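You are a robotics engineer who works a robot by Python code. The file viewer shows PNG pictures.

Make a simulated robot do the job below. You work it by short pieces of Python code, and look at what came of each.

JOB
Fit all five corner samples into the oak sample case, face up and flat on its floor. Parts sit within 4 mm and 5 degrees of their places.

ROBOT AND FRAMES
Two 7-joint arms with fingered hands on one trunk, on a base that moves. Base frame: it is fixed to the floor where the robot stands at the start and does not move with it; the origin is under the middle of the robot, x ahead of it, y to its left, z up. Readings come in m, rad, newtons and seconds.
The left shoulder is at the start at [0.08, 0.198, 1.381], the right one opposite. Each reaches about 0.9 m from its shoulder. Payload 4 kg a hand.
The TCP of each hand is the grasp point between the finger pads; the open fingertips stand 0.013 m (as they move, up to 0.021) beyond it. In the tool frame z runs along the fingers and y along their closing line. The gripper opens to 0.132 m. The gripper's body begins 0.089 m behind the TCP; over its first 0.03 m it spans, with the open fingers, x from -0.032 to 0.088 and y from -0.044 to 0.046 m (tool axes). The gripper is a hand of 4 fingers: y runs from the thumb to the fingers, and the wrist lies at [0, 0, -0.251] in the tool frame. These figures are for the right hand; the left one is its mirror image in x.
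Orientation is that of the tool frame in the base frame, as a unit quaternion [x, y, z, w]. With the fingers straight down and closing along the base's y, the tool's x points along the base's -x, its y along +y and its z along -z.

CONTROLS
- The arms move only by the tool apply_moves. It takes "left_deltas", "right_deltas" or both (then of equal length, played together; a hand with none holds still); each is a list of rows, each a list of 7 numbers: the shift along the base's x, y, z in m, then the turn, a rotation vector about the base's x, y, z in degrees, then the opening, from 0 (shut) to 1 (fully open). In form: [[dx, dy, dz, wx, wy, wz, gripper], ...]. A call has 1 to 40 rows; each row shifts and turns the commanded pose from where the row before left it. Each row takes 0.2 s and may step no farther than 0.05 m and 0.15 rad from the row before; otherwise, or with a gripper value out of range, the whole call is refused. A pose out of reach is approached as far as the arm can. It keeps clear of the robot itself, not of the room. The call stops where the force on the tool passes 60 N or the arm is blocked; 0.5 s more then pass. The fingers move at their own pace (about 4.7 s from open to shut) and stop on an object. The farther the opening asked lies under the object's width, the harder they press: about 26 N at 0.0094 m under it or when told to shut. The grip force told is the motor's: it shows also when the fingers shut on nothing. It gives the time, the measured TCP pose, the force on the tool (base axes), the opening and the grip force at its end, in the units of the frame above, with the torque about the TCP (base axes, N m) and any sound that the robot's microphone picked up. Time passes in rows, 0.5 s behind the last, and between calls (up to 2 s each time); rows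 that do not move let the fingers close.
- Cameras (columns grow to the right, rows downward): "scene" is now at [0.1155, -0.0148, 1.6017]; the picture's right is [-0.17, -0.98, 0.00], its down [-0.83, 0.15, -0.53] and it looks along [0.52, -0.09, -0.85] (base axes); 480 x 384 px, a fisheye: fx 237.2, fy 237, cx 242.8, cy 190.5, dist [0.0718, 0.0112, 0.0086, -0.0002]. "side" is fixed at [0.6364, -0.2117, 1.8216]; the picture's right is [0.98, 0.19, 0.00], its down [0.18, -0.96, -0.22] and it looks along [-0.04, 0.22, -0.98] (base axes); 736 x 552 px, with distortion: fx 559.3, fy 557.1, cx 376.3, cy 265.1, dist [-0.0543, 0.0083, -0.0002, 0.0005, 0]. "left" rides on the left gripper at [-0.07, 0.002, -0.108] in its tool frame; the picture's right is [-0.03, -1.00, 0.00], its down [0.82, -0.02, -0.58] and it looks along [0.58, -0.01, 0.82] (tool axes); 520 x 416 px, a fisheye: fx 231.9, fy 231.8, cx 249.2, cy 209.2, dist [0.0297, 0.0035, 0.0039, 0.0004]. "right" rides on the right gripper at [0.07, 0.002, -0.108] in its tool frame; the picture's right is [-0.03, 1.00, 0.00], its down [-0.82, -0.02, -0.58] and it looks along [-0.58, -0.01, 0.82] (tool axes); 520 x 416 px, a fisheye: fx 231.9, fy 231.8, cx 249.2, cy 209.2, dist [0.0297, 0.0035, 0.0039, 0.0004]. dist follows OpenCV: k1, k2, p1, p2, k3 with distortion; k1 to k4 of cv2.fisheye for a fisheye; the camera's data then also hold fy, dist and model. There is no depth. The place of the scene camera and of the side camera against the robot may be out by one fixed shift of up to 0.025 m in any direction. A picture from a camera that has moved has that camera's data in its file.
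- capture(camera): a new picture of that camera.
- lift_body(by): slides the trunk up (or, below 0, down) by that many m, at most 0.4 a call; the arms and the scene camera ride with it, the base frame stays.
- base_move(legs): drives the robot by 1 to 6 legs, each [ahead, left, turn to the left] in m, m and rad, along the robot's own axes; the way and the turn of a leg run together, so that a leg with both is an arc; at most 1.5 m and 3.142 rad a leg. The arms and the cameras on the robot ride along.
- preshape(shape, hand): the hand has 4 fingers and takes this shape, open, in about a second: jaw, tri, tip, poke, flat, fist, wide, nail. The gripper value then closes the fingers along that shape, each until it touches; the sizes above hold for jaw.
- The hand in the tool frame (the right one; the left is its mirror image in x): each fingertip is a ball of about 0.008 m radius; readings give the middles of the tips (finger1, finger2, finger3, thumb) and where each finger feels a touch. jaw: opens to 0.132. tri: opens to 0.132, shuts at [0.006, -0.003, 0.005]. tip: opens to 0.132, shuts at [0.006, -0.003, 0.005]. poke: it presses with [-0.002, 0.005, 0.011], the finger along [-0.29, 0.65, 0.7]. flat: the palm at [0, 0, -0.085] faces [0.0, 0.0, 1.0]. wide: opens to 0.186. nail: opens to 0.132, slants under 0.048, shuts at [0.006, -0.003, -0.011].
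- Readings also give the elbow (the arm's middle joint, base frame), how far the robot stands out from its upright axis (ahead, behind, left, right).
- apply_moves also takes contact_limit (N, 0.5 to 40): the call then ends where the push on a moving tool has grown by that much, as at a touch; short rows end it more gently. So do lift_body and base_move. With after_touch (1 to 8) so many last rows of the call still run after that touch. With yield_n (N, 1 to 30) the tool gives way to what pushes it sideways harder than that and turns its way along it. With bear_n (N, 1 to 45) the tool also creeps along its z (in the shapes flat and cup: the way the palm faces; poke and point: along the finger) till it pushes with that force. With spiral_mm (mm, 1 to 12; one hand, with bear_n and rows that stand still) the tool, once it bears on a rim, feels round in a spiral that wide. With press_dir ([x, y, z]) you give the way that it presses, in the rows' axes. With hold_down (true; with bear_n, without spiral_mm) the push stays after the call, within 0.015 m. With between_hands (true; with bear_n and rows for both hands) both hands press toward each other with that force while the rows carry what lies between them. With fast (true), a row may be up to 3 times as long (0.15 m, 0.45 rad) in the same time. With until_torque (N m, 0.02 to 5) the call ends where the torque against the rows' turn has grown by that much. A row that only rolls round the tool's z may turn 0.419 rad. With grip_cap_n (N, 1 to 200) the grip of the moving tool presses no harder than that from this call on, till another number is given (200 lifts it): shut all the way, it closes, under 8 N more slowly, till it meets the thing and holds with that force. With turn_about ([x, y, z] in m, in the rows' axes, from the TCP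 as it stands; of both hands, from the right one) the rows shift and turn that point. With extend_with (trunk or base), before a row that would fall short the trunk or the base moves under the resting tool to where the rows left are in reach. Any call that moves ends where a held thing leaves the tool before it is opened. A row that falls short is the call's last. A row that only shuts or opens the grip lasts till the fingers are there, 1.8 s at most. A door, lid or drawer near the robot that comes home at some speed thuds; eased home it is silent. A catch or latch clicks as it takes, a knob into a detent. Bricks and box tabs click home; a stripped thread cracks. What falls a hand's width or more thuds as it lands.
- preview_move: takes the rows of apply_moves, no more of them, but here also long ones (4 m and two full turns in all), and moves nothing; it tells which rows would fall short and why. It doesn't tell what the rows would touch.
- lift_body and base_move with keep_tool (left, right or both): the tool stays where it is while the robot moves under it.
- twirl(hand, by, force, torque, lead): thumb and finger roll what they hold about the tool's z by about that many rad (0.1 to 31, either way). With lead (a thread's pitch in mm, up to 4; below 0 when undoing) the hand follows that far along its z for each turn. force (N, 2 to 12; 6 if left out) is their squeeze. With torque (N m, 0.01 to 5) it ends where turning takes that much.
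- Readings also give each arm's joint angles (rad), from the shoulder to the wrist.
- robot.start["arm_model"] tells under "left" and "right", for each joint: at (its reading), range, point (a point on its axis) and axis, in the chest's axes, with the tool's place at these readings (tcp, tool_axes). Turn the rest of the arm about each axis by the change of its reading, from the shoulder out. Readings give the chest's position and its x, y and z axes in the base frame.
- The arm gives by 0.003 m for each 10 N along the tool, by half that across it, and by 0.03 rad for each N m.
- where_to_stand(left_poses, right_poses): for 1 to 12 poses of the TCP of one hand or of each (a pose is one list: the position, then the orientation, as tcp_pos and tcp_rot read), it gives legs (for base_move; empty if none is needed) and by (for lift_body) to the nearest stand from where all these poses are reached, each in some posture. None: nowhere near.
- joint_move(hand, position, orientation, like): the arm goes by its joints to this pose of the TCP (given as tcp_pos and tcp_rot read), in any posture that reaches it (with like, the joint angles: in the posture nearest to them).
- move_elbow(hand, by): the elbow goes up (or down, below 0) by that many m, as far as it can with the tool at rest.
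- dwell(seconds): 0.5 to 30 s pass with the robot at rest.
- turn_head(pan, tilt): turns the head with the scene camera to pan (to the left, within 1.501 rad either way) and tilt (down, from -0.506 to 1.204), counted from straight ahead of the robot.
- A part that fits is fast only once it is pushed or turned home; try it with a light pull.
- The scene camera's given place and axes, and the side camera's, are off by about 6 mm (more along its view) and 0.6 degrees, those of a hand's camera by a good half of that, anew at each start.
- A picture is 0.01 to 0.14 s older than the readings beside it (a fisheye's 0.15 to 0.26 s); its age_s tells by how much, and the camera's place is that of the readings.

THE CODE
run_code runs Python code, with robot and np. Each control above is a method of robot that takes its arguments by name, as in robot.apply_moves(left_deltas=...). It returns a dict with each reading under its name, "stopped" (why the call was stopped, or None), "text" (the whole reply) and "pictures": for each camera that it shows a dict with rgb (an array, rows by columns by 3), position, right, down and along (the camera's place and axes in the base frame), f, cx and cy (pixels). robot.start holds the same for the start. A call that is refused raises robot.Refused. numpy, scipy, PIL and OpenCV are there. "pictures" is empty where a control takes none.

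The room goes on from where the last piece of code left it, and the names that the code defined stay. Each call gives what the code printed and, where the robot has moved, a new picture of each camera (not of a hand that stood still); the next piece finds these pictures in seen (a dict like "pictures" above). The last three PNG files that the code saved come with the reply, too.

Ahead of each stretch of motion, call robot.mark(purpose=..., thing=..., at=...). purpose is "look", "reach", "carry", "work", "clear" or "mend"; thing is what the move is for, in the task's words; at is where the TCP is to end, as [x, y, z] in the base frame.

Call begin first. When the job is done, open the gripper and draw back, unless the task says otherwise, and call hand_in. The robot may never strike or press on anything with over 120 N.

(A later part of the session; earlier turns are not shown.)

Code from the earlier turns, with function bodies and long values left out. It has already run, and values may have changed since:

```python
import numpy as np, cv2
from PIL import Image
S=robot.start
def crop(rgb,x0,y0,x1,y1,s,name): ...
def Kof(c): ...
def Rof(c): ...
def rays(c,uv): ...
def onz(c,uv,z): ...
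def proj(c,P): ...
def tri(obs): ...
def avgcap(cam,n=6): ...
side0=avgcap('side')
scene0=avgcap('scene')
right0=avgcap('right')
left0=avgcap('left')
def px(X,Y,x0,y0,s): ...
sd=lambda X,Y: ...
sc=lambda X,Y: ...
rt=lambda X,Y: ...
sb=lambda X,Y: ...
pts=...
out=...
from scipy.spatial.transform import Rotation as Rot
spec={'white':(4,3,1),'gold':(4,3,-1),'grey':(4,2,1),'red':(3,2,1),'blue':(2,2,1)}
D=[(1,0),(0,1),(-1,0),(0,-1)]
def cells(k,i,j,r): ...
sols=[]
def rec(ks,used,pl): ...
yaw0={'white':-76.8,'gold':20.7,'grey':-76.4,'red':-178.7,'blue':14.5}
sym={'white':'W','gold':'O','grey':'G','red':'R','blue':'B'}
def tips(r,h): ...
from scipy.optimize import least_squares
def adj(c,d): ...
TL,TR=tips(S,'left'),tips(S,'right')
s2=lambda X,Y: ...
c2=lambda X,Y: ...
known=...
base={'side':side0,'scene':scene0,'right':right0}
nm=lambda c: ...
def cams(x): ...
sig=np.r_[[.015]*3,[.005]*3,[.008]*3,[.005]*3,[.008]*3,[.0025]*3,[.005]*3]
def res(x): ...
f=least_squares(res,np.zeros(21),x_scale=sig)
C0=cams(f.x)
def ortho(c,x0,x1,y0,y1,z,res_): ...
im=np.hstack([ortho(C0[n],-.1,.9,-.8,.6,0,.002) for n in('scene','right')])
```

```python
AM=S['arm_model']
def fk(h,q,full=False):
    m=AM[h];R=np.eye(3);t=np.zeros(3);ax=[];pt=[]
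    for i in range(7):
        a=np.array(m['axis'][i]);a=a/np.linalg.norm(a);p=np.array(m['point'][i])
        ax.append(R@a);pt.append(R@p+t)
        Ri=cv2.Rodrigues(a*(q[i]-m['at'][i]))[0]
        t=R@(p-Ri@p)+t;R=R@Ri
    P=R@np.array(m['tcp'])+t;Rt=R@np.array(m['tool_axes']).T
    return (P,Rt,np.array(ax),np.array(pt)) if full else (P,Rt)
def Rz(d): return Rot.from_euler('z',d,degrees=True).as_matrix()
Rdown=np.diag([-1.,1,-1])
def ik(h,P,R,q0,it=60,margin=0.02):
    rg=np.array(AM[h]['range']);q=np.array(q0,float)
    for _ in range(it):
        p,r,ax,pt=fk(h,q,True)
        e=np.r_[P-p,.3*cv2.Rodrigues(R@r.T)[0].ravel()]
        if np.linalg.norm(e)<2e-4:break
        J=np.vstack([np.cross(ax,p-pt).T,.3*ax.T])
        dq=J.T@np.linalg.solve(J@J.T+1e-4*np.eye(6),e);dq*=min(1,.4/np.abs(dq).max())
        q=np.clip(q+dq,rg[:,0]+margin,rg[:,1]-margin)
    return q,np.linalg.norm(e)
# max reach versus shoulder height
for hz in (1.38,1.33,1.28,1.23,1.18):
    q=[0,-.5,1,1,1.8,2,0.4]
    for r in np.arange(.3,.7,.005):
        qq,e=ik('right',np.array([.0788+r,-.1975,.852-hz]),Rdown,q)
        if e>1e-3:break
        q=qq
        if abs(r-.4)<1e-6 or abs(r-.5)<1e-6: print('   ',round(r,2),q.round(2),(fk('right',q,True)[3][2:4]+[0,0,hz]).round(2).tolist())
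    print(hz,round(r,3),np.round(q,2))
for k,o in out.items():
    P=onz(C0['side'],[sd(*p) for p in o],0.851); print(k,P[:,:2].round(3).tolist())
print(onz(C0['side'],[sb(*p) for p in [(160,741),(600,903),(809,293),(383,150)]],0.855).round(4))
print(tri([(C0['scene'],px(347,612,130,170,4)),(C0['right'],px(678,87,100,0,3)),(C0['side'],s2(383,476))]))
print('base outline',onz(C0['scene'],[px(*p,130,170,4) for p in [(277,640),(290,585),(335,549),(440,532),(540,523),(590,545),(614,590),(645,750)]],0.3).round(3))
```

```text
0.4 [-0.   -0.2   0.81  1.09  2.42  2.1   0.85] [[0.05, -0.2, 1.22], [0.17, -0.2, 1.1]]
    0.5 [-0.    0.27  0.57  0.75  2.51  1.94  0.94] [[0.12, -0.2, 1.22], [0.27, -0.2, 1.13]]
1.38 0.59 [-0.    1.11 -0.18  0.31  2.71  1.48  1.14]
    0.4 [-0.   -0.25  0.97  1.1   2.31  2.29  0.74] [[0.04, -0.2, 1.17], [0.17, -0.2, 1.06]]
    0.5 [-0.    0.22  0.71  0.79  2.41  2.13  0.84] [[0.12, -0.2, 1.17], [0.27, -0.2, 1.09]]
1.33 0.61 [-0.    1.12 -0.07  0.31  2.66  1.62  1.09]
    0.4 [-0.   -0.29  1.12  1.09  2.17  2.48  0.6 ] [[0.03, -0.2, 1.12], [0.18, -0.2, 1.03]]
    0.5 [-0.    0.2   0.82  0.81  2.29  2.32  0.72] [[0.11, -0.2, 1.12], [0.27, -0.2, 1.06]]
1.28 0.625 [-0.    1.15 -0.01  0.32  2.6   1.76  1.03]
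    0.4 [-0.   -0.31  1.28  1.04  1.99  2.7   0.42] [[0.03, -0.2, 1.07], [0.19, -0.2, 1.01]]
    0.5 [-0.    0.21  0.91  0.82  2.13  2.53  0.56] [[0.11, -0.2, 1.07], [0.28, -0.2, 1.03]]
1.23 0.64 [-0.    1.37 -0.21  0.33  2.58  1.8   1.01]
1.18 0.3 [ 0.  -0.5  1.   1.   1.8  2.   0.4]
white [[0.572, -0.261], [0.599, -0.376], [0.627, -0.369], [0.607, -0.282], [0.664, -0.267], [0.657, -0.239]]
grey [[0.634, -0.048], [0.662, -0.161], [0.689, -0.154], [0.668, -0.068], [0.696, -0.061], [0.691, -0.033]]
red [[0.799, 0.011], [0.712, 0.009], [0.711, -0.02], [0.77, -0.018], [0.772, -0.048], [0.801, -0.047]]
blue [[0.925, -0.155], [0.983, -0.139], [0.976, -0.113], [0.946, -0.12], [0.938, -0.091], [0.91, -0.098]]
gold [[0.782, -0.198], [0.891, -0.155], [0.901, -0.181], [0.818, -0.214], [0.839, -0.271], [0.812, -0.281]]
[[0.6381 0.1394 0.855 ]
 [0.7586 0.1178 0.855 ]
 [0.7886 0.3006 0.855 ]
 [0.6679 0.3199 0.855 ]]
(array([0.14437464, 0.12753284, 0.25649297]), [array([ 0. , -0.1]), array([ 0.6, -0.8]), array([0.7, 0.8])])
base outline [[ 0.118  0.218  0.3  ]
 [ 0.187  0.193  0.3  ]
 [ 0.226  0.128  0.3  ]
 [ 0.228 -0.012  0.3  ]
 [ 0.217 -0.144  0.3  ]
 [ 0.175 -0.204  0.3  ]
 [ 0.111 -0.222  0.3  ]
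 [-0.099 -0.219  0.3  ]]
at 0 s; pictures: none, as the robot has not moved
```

```python
nv=np.array([np.cos(np.radians(14)),np.sin(np.radians(14))]);tv=np.array([-nv[1],nv[0]])
hd=62;bc=0.08*nv-0.127*tv;hz=1.28
poses={'gold pick':(0.842,-0.19,21),'gold place':(0.725,0.295,-10),'white pick':(0.60,-0.315,-76.5),'white place':(0.754,0.18,80),
'grey pick':(0.661,-0.10,103.6),'grey place':(0.729,0.215,80),'red pick':(0.742,-0.004,181),'red place':(0.702,0.25,80),'blue pick':(0.923,-0.09,104.5),'blue place':(0.707,0.173,-10)}
for k,(x,y,ps) in poses.items():
    for z in(0.852,0.93):
        P=Rz(-hd)@(np.array([x,y,z])-[bc[0],bc[1],hz]);R=Rz(ps-hd)@Rdown
        az=np.arctan2(P[1]+.1975,P[0]-.0788)
        q,e=ik('right',P,R,[-az,.2,.8,.8,2.3,2.2,.8-(np.radians(ps-hd)-az)],it=200)
        print(k,z,round(np.hypot(P[1]+.1975,P[0]-.0788),3),q.round(2),round(e,4))
print(robot.where_to_stand(right_poses=[[x,y,0.852,*Rot.from_matrix(Rz(p)@Rdown).as_quat()] for x,y,p in poses.values()]))
print(bc)
print(onz(C0['side'],[(150,203),(95,325),(110,350)],0.25).round(3))
Image.fromarray(ortho(left0,-1,.6,-.9,.9,0,.003)).save('a.png')
```

```text
gold pick 0.852 0.526 [1.2  0.33 0.75 0.7  2.34 2.23 0.29] 0.0
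gold pick 0.93 0.526 [1.2  0.34 0.95 0.64 2.16 2.49 0.11] 0.0
gold place 0.852 0.585 [0.28 0.71 0.44 0.49 2.47 2.01 1.88] 0.0
gold place 0.93 0.585 [0.28 0.7  0.62 0.48 2.32 2.27 1.73] 0.0
white pick 0.852 0.337 [ 1.67 -0.58  1.25  1.27  2.16  2.5   1.33] 0.0
white pick 0.93 0.337 [ 1.67 -0.68  1.59  1.13  1.91  2.79  1.09] 0.0
white place 0.852 0.532 [0.47 0.36 0.73 0.68 2.36 2.21 0.  ] 0.0
white place 0.93 0.532 [ 0.47  0.37  0.92  0.63  2.18  2.47 -0.17] 0.0
grey pick 0.852 0.342 [ 1.   -0.56  1.24  1.25  2.16  2.5  -1.14] 0.0
grey pick 0.93 0.342 [ 1.   -0.65  1.58  1.11  1.91  2.79 -1.39] 0.0
grey place 0.852 0.533 [0.39 0.37 0.72 0.68 2.36 2.21 0.09] 0.0
grey place 0.93 0.533 [ 0.39  0.38  0.91  0.62  2.18  2.47 -0.09] 0.0
red pick 0.852 0.44 [ 0.8  -0.11  1.04  0.95  2.22  2.42 -2.23] 0.0001
red pick 0.93 0.44 [ 0.8  -0.13  1.31  0.82  2.    2.69 -2.45] 0.0
red place 0.852 0.537 [0.3  0.39 0.7  0.66 2.37 2.2  0.18] 0.0001
red place 0.93 0.537 [0.3  0.4  0.89 0.61 2.19 2.46 0.  ] 0.0
blue pick 0.852 0.604 [ 1.02  0.89  0.27  0.4   2.53  1.9  -0.8 ] 0.0
blue pick 0.93 0.604 [ 1.02  0.85  0.48  0.42  2.38  2.18 -0.95] 0.0002
blue place 0.852 0.49 [0.42 0.14 0.89 0.81 2.28 2.32 1.55] 0.0
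blue place 0.93 0.49 [0.42 0.14 1.11 0.72 2.08 2.59 1.34] 0.0
{'stopped': None, 'text': 'legs: None\nby: None', 'legs': None, 'by': None, 'pictures': {}}
[ 0.10834774 -0.10387381]
[[-0.151  0.219  0.25 ]
 [-0.204 -0.169  0.25 ]
 [-0.139 -0.23   0.25 ]]
at 0 s; pictures: scene, side, a.png
```

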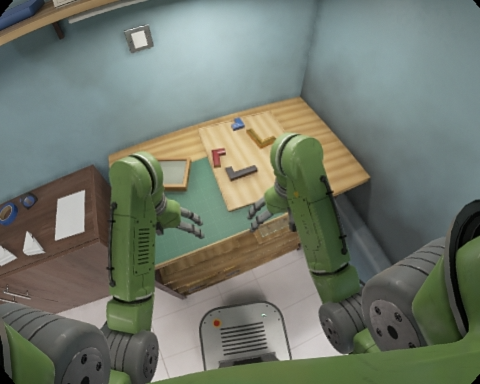

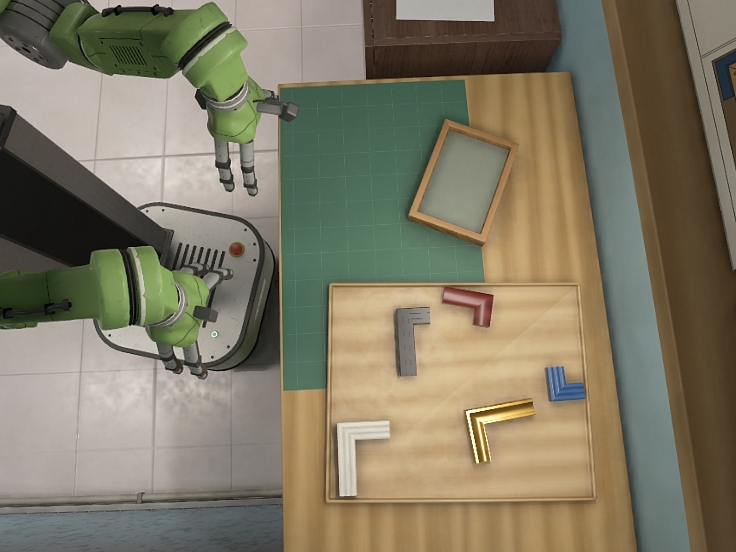

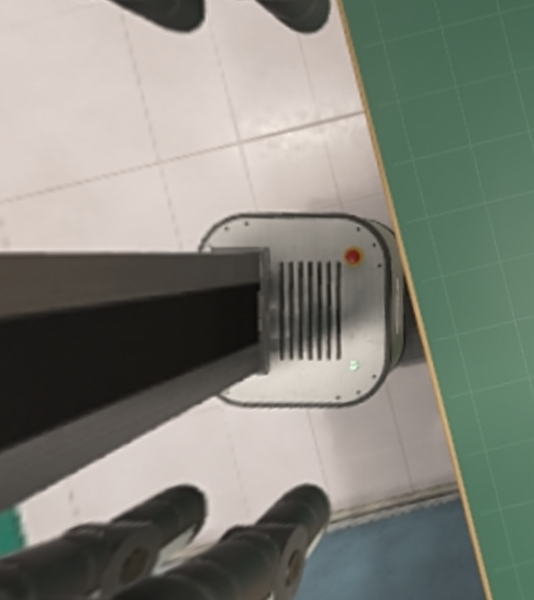

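```python
th=np.radians(hd);V=np.array([[np.sin(th),-(1-np.cos(th))],[1-np.cos(th),np.sin(th)]])/th
al=np.linalg.solve(V,bc);print(al)
robot.mark(purpose="reach",thing="gold corner sample",at=[0.842,-0.19,0.853])
r=robot.base_move(legs=[[float(al[0]),float(al[1]),float(th)]]);print(r['text'])
views=[]
def snap(name,r,cs=('right','side'),n=5):
    v={'name':name,'r':{k:x for k,x in r.items() if k!='pictures'}}
    for c in cs: v[c]=avgcap(c,n)
    views.append(v);return v
snap('stand',r,('right','side','scene'))
```

```text
[ 0.04136187 -0.15215617]
time_s: 3.1
left_tcp_pos: [0.1549, 0.2812, 1.0327]
left_tcp_rot: [-0.521, 0.854, 0.0, -0.001]
left_contact_force: [0.4, -0.2, -0.2]
left_moment: [0.03, 0.0, 0.02]
left_gripper_width: 0.1322
left_grasp_force: 0.0
left_shape: jaw
left_fingertips: [[-0.0186, 0.074, 0.0049], [0.0188, 0.0747, 0.0042], [0.0179, -0.0737, 0.0053], [-0.0179, -0.0742, 0.0048]]
left_joint angles: [-0.209, -0.951, 1.662, 1.325, 1.936, 2.766, -2.569]
left_elbow: [-0.0273, 0.0593, 1.1798]
right_tcp_pos: [0.4062, 0.1481, 1.0311]
right_tcp_rot: [-0.52, 0.854, -0.001, 0.0]
right_contact_force: [-0.4, -0.1, 0.0]
right_moment: [0.05, -0.01, -0.01]
right_gripper_width: 0.132
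right_grasp_force: 0.0
right_shape: jaw
right_fingertips: [[0.0181, 0.0738, 0.0055], [-0.0176, 0.0736, 0.0047], [-0.0185, -0.0744, 0.0048], [0.0175, -0.0741, 0.005]]
right_joint angles: [-0.182, -0.935, 1.607, 1.386, 1.847, 2.861, 0.457]
right_elbow: [0.3206, -0.1255, 1.1719]
trunk travel left (down, up): [-0.79, 0.05]
robot x, y, heading: [0.1079, -0.1007, 1.096]
stands out: [0.459, 0.275, 0.289, 0.285]
chest position: [0.1104, -0.1032, 1.3818]
chest axes: [[0.4596, 0.8881, -0.0011], [-0.8881, 0.4596, 0.0006], [0.001, 0.0007, 1.0]]
head pan, tilt: [-0.173, 1.009]
at 3 s; pictures: scene, right, left, side
```

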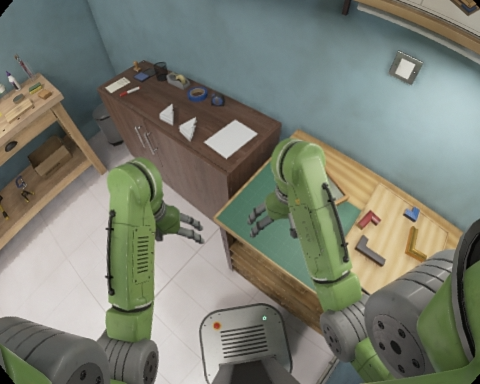

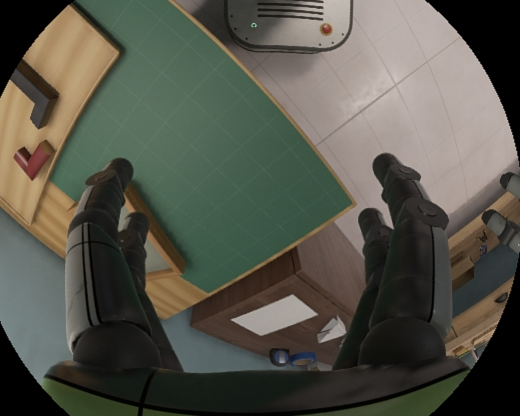

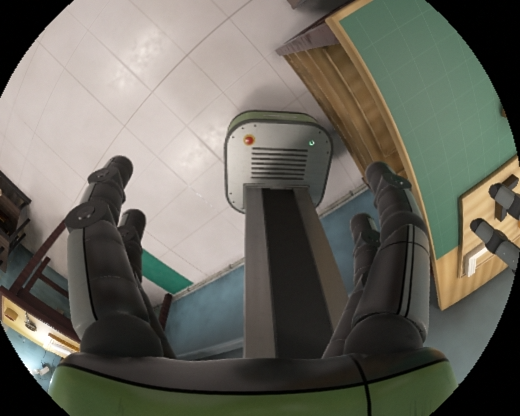

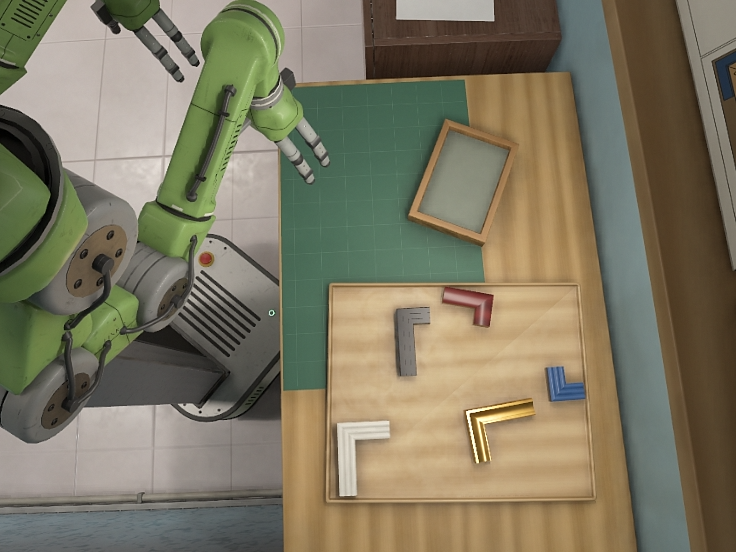

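```python
def pose(r): return np.array(r['right_tcp_pos'],float),Rot.from_quat(r['right_tcp_rot']).as_matrix()
def yawof(R): return np.degrees(np.arctan2(-R[1,0],-R[0,0]))
def show(r):
    p,R=pose(r)
    print('stop',r['stopped'],'| t',r['time_s'],'p',p,'yaw %.2f'%yawof(R),'tilt',np.degrees(R[:2,2]).round(2),'F',r['right_contact_force'],'M',r['right_moment'],'w',r['right_gripper_width'],'gf',r['right_grasp_force'])
    print('   q',r['right_joint angles'],'chest',r['chest position'],'elbow',r['right_elbow'],'tips',r['right_fingertips'],{k:v for k,v in r.items() if 'touch' in k or 'sound' in k})
def mkrows(p0,ctrl,dyaw,g0,g1,step=.04,astep=7.5,tilt=None,nmin=2):
    # Bezier path from p0 over the control points, eased at both ends
    Pc=np.array([p0]+list(ctrl),float)
    def B(t):
        Q=Pc.copy()
        while len(Q)>1: Q=Q[:-1]*(1-t)+Q[1:]*t
        return Q[0]
    for n in range(nmin,41):
        w=np.minimum(np.minimum(np.arange(n)+1,n-np.arange(n)),2.5);t=np.r_[0,np.cumsum(w)]/w.sum()
        d=np.diff([B(s) for s in t],axis=0);dt=np.diff(t)
        if np.linalg.norm(d,axis=1).max()<=step and abs(dyaw)*dt.max()<=astep:break
    tl=np.zeros(2) if tilt is None else np.array(tilt)
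    return [[*map(float,d[i]),*(map(float,tl*(i==n-1))),float(dyaw*dt[i]),float(g0+(g1-g0)*t[i+1])] for i in range(n)]
r=robot.lift_body(by=-0.10);show(r)
p,R=pose(r)
rows=mkrows(p,[[0.54,0.11,0.93],[0.66,0.04,0.93]],48-yawof(R),0.75,0.75)
pv=robot.preview_move(right_deltas=rows);print(pv['text'])
```

```text
stop None | t 4.9 p [0.4041 0.1482 0.9315] yaw 62.67 tilt [ 0.06 -0.1 ] F [0.4, 0.6, 0.3] M [0.02, 0.01, -0.03] w 0.132 gf 0.0
   q [-0.182, -0.915, 1.571, 1.407, 1.834, 2.875, 0.445] chest [0.1099, -0.1038, 1.2855] elbow [0.3223, -0.1233, 1.0715] tips [[0.0181, 0.0738, 0.0055], [-0.0176, 0.0736, 0.0047], [-0.0185, -0.0744, 0.0048], [0.0175, -0.0741, 0.005]] {}
right hand would fall short: row 4, 5, 6, 7, 8, 9 (row 4: the arm would meet the robot's body; short by 0.037 m and 0.035 rad; another posture of the arm reaches the last pose; with extend_with the robot looks for a place from which the rows are in reach)
right fingertips at the last pose, as now bent (base frame): [[0.593, 0.075, 0.926], [0.617, 0.102, 0.926], [0.727, 0.003, 0.926], [0.703, -0.024, 0.926]]
at 5 s; pictures: scene, right, left, side
```

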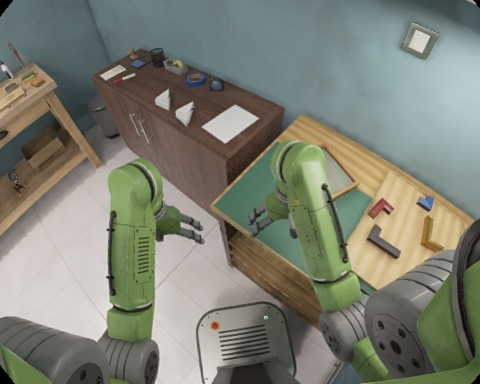

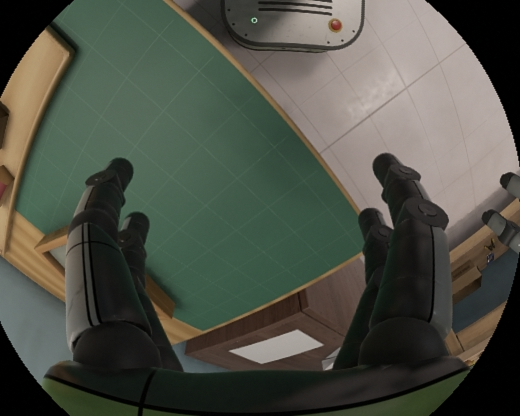

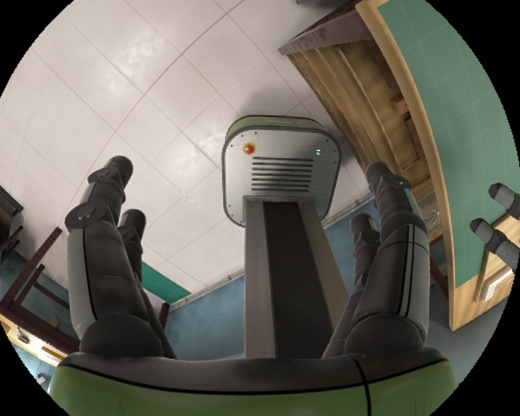

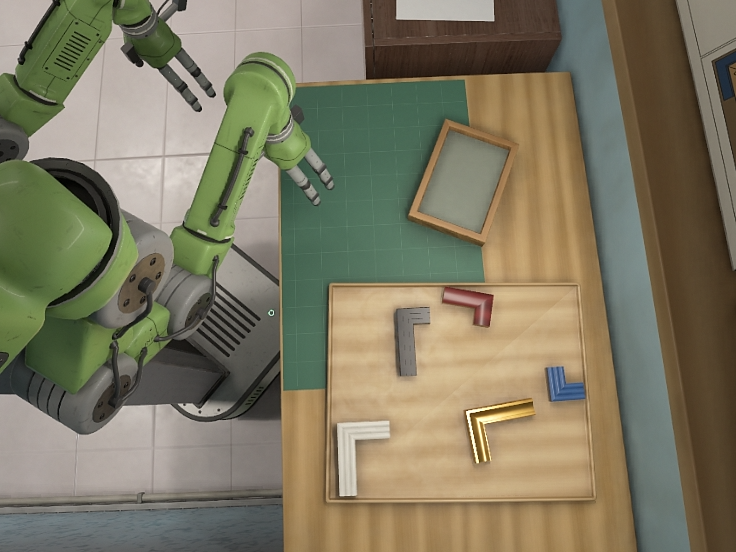

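```python
snap('low',r)
y0=yawof(R)
def prev(wps,p0=None,y_0=None):
    p0=p.copy() if p0 is None else np.array(p0);yy=y0 if y_0 is None else y_0;rows=[]
    for w in wps:
        rows.append([*map(float,np.array(w[:3])-p0),0,0,float(w[3]-yy),.4]);p0=np.array(w[:3]);yy=w[3]
    return robot.preview_move(right_deltas=rows)['text'].split('\n')[0]
rows=mkrows(p,[[0.54,0.22,0.93],[0.69,0.08,0.93]],48-y0,0.75,0.75)
print(robot.preview_move(right_deltas=rows)['text'])
pre=[(0.55,0.2,.93,56),(0.70,0.09,.93,48)]
print('gold',prev(pre+[(0.842,-0.19,.91,21),(0.842,-0.19,.852,21),(0.842,-0.19,.9,21),(0.725,0.295,.9,-10),(0.725,0.295,.85,-10)]))
print('white',prev(pre+[(0.76,-0.15,.9,-20),(0.60,-0.315,.9,-76),(0.60,-0.315,.852,-76)]))
print('white short',prev(pre+[(0.76,-0.15,.9,20),(0.63,-0.26,.9,14),(0.63,-0.26,.852,14)]))
print('grey',prev(pre+[(0.661,-0.10,.9,103),(0.661,-0.10,.852,103)]))
print('red',prev(pre+[(0.742,-0.004,.9,181),(0.742,-0.004,.852,181)]))
print('blue',prev(pre+[(0.923,-0.09,.9,104),(0.923,-0.09,.852,104)]))
```

```text
every row is in reach
right fingertips at the last pose, as now bent (base frame): [[0.623, 0.115, 0.926], [0.648, 0.142, 0.926], [0.758, 0.043, 0.926], [0.733, 0.016, 0.926]]
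gold every row is in reach
white every row is in reach
white short every row is in reach
grey every row is in reach
red every row is in reach
blue every row is in reach
at 5 s; pictures: scene, side
```

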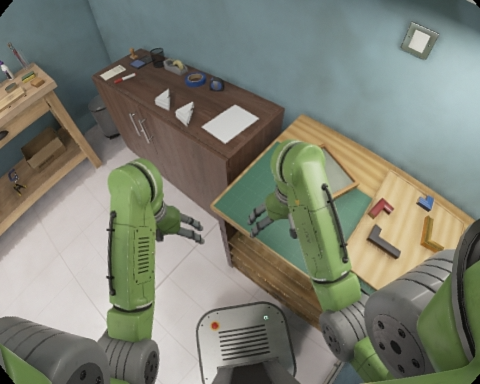

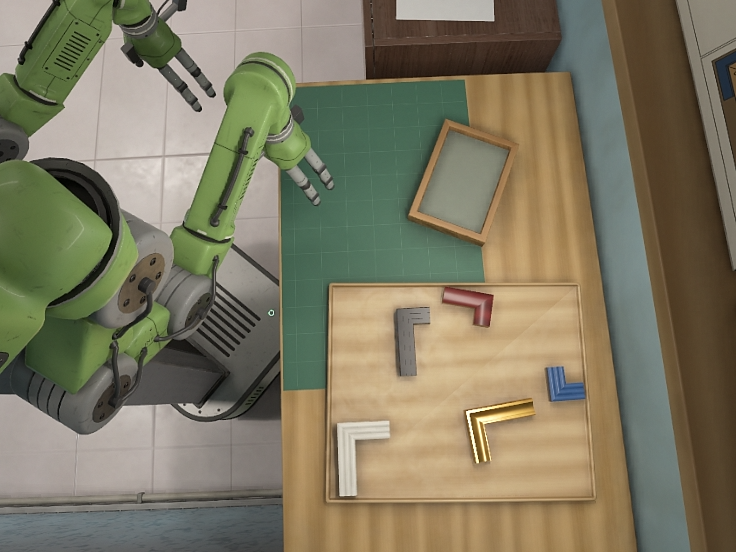

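```python
rows=mkrows(p,[[0.54,0.22,0.93],[0.66,0.145,0.93]],52-y0,1,1)
print(robot.preview_move(right_deltas=rows)['text'])
r=robot.apply_moves(right_deltas=rows);show(r)
v=snap('pass',r)
crop(v['right']['rgb'],100,120,420,380,4,'a.png')
print({k:x for k,x in v['right'].items() if k!='rgb'})
```

```text
every row is in reach
right fingertips at the last pose, as now bent (base frame): [[0.591, 0.175, 0.926], [0.613, 0.204, 0.926], [0.73, 0.113, 0.926], [0.708, 0.084, 0.926]]
stop None | t 7.8 p [0.6602 0.1431 0.9326] yaw 51.85 tilt [ 0.15 -0.05] F [-0.9, 0.2, -0.1] M [0.0, 0.01, 0.03] w 0.132 gf 0.1
   q [0.422, -0.175, 1.33, 0.867, 1.979, 2.716, 0.173] chest [0.1113, -0.1038, 1.2841] elbow [0.4303, -0.0388, 1.0821] tips [[0.0181, 0.0738, 0.0055], [-0.0176, 0.0736, 0.0047], [-0.0185, -0.0744, 0.0048], [0.0175, -0.0741, 0.005]] {}
{'position': array([0.6151, 0.0891, 1.0408]), 'right': array([-0.7702,  0.6379,  0.0016]), 'down': array([0.5212, 0.6279, 0.5779]), 'along': array([ 0.3677,  0.4459, -0.816 ]), 'f': 231.9, 'cx': 249.2, 'cy': 209.2, 'fy': 231.8, 'dist': array([0.0297, 0.0035, 0.0039, 0.0004]), 'model': 'fisheye', 'age_s': 0.193}
at 8 s; pictures: scene, right, side, a.png
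```

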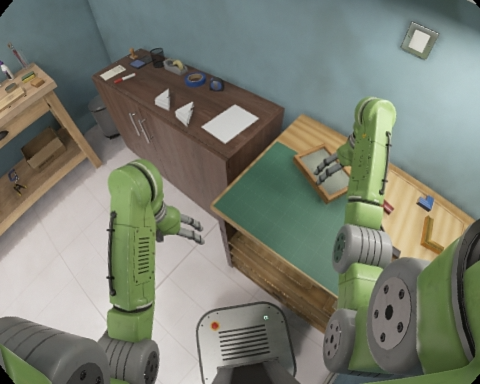

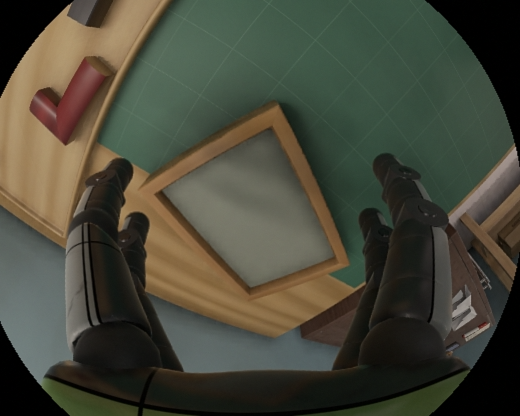

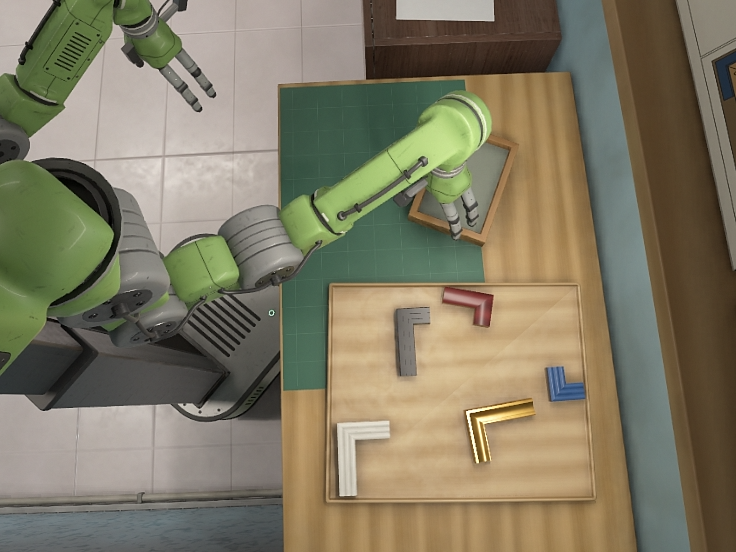

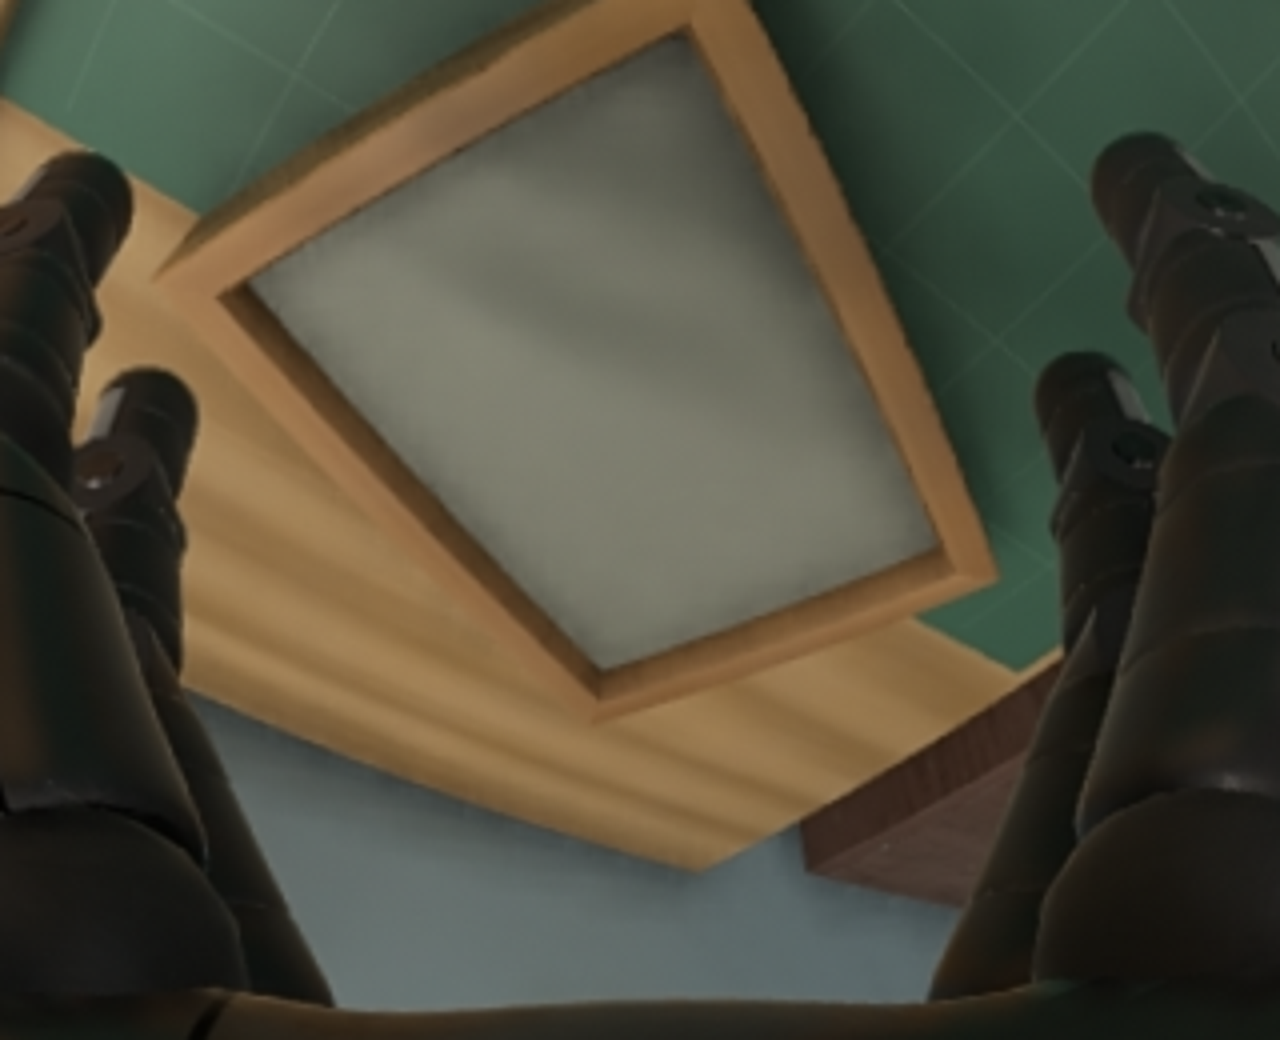

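```python
crop(v['right']['rgb'],125,90,365,310,5,'b.png')
crop(v['right']['rgb'],15,0,175,160,6,'c.png')
p,R=pose(r)
rows=mkrows(p,[[0.82,0.03,0.93],[0.843,-0.19,0.895]],20.7-yawof(R),.45,.45)
print(robot.preview_move(right_deltas=rows)['text'])
r=robot.apply_moves(right_deltas=rows);show(r)
v=snap('gold hover',r)
crop(v['right']['rgb'],120,40,360,260,5,'a.png')
```

```text
every row is in reach
right fingertips at the last pose, as now bent (base frame): [[0.8, -0.126, 0.888], [0.834, -0.114, 0.888], [0.886, -0.252, 0.888], [0.853, -0.265, 0.888]]
stop None | t 10.8 p [ 0.8431 -0.1907  0.894 ] yaw 20.87 tilt [-0.36  0.05] F [-0.5, -0.9, -0.4] M [0.01, 0.0, -0.03] w 0.0587 gf 0.1
   q [1.218, 0.335, 0.806, 0.733, 2.231, 2.4, 0.169] chest [0.1114, -0.1047, 1.2845] elbow [0.5452, -0.1497, 1.0902] tips [[0.0181, 0.0366, 0.0049], [-0.0177, 0.0369, 0.0046], [-0.0184, -0.0369, 0.0051], [0.0176, -0.0381, 0.005]] {}
at 11 s; pictures: scene, right, side, b.png, c.png, a.png
```

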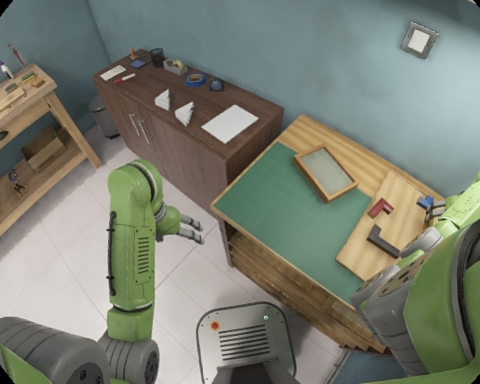

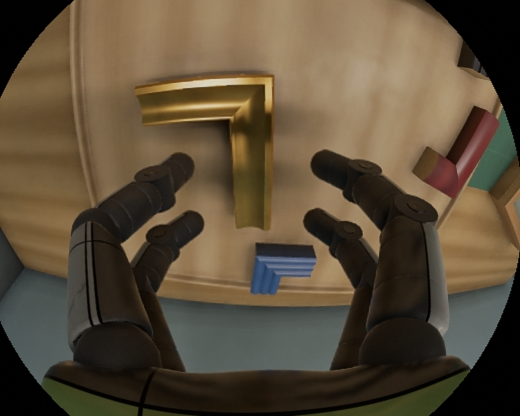

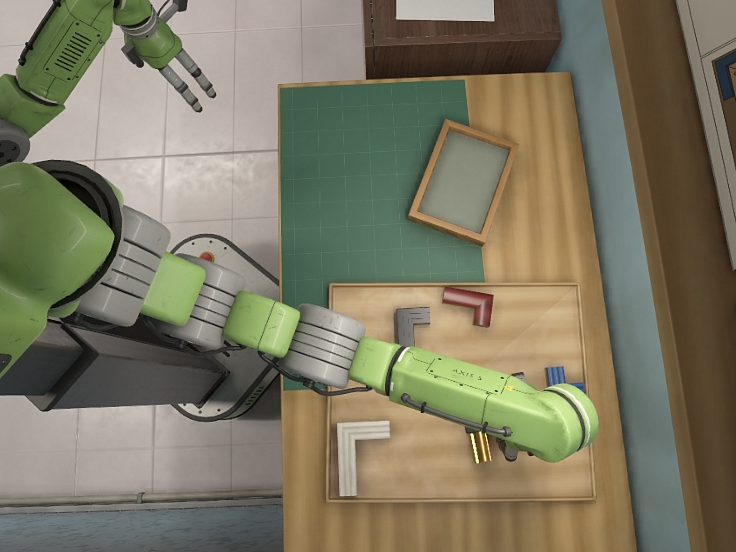

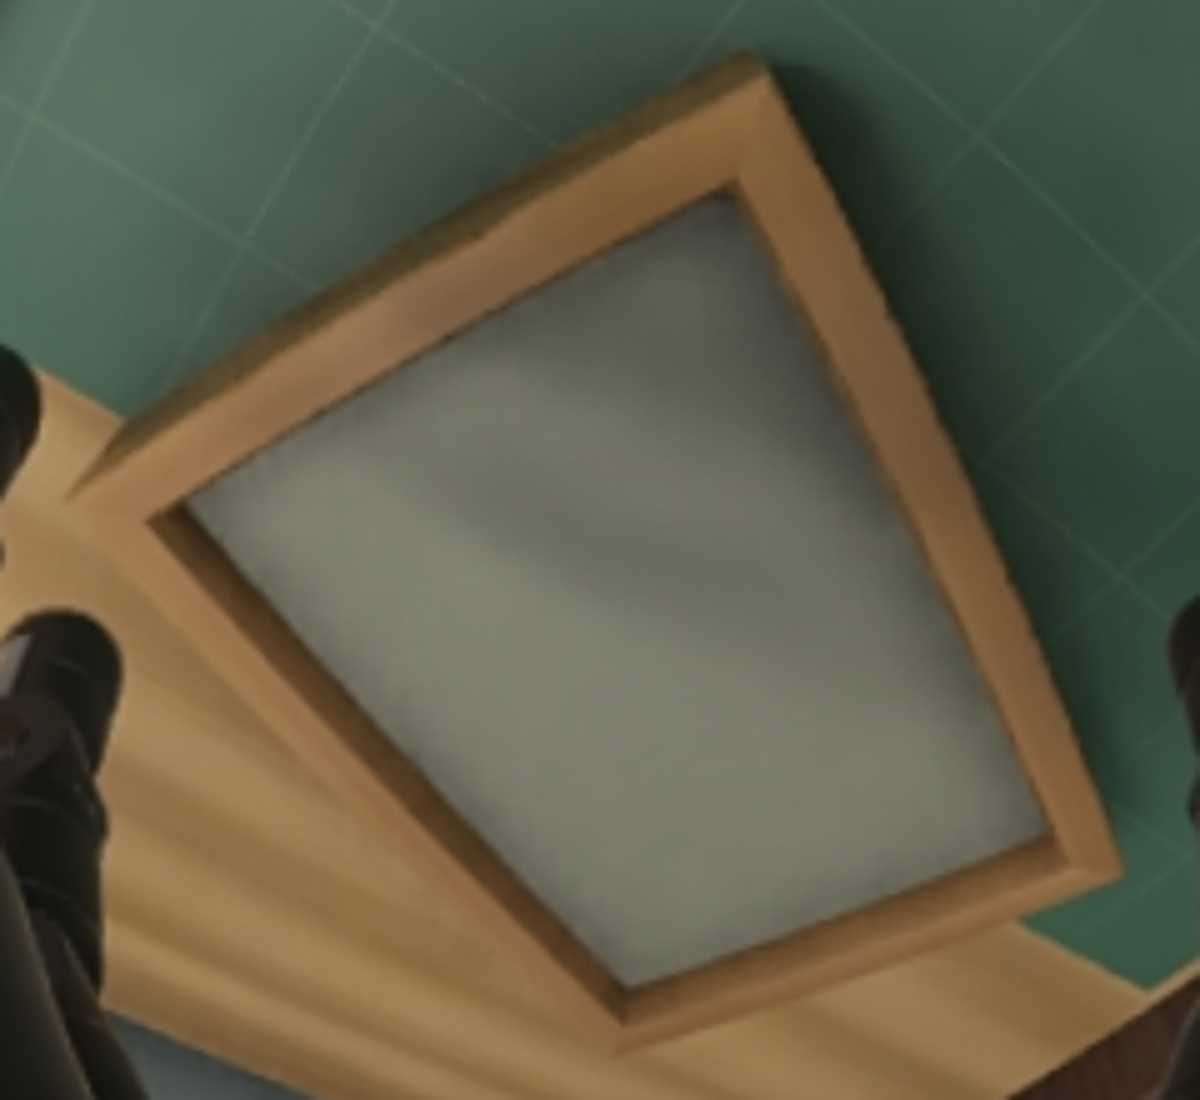

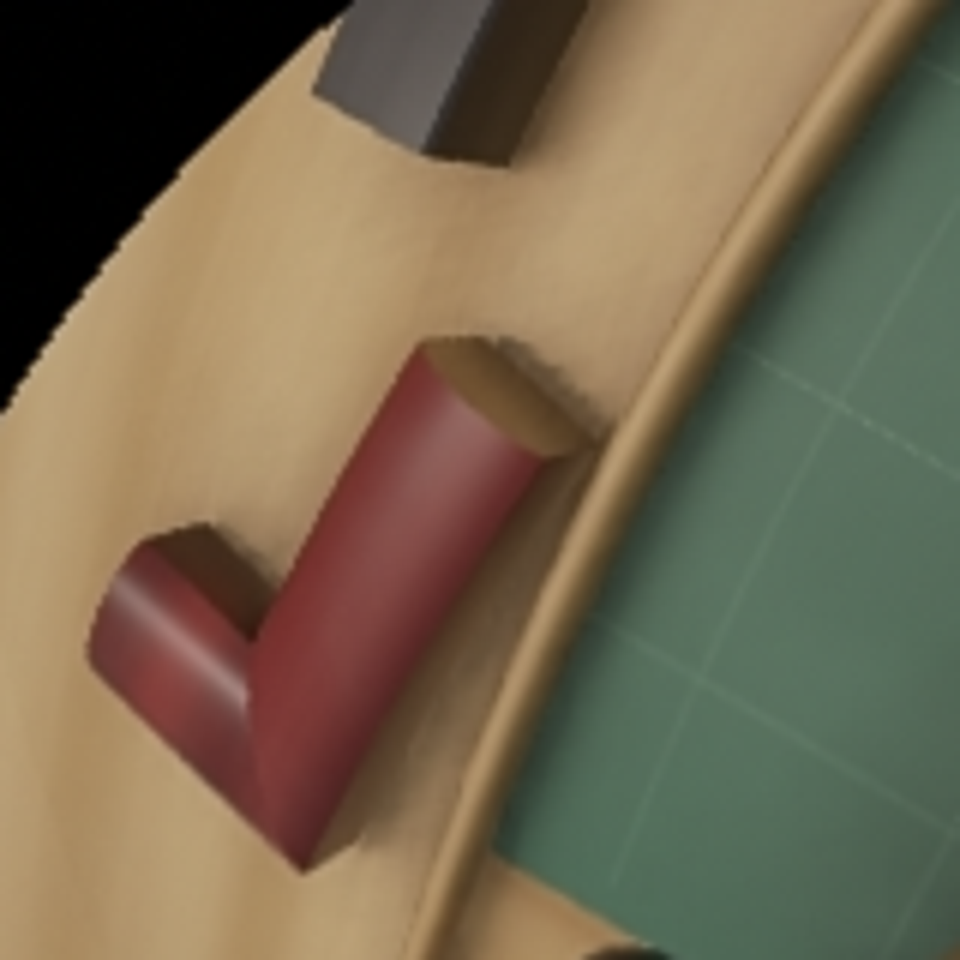

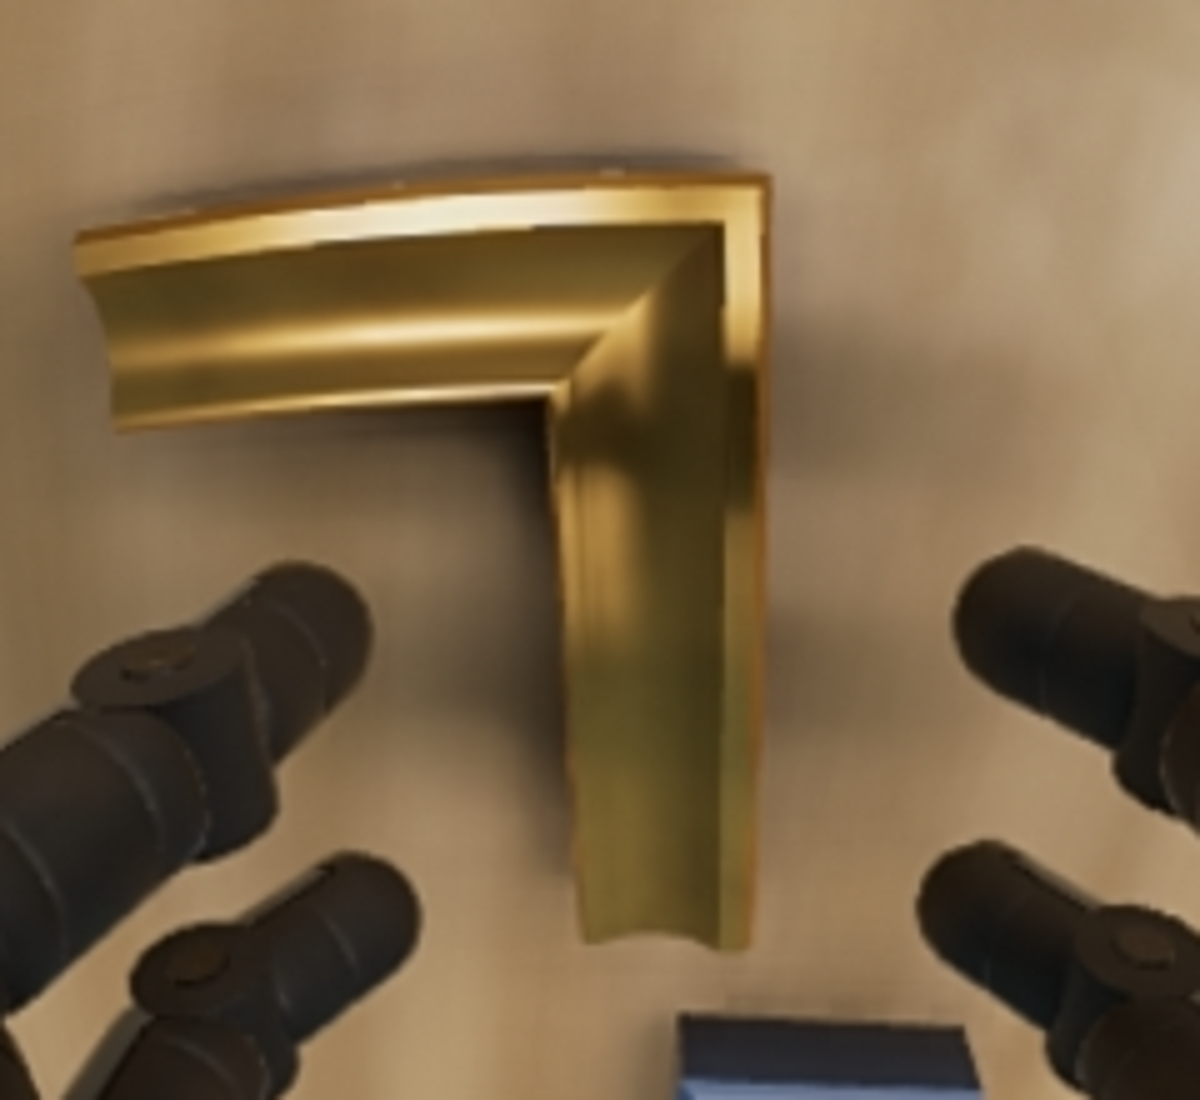

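```python
crop(v['right']['rgb'],400,95,510,205,8,'a.png')
crop(v['right']['rgb'],225,215,325,305,10,'b.png')
crop(views[0]['right']['rgb'],0,40,130,190,7,'c.png')
```

```text
at 11 s; pictures: a.png, b.png, c.png
```

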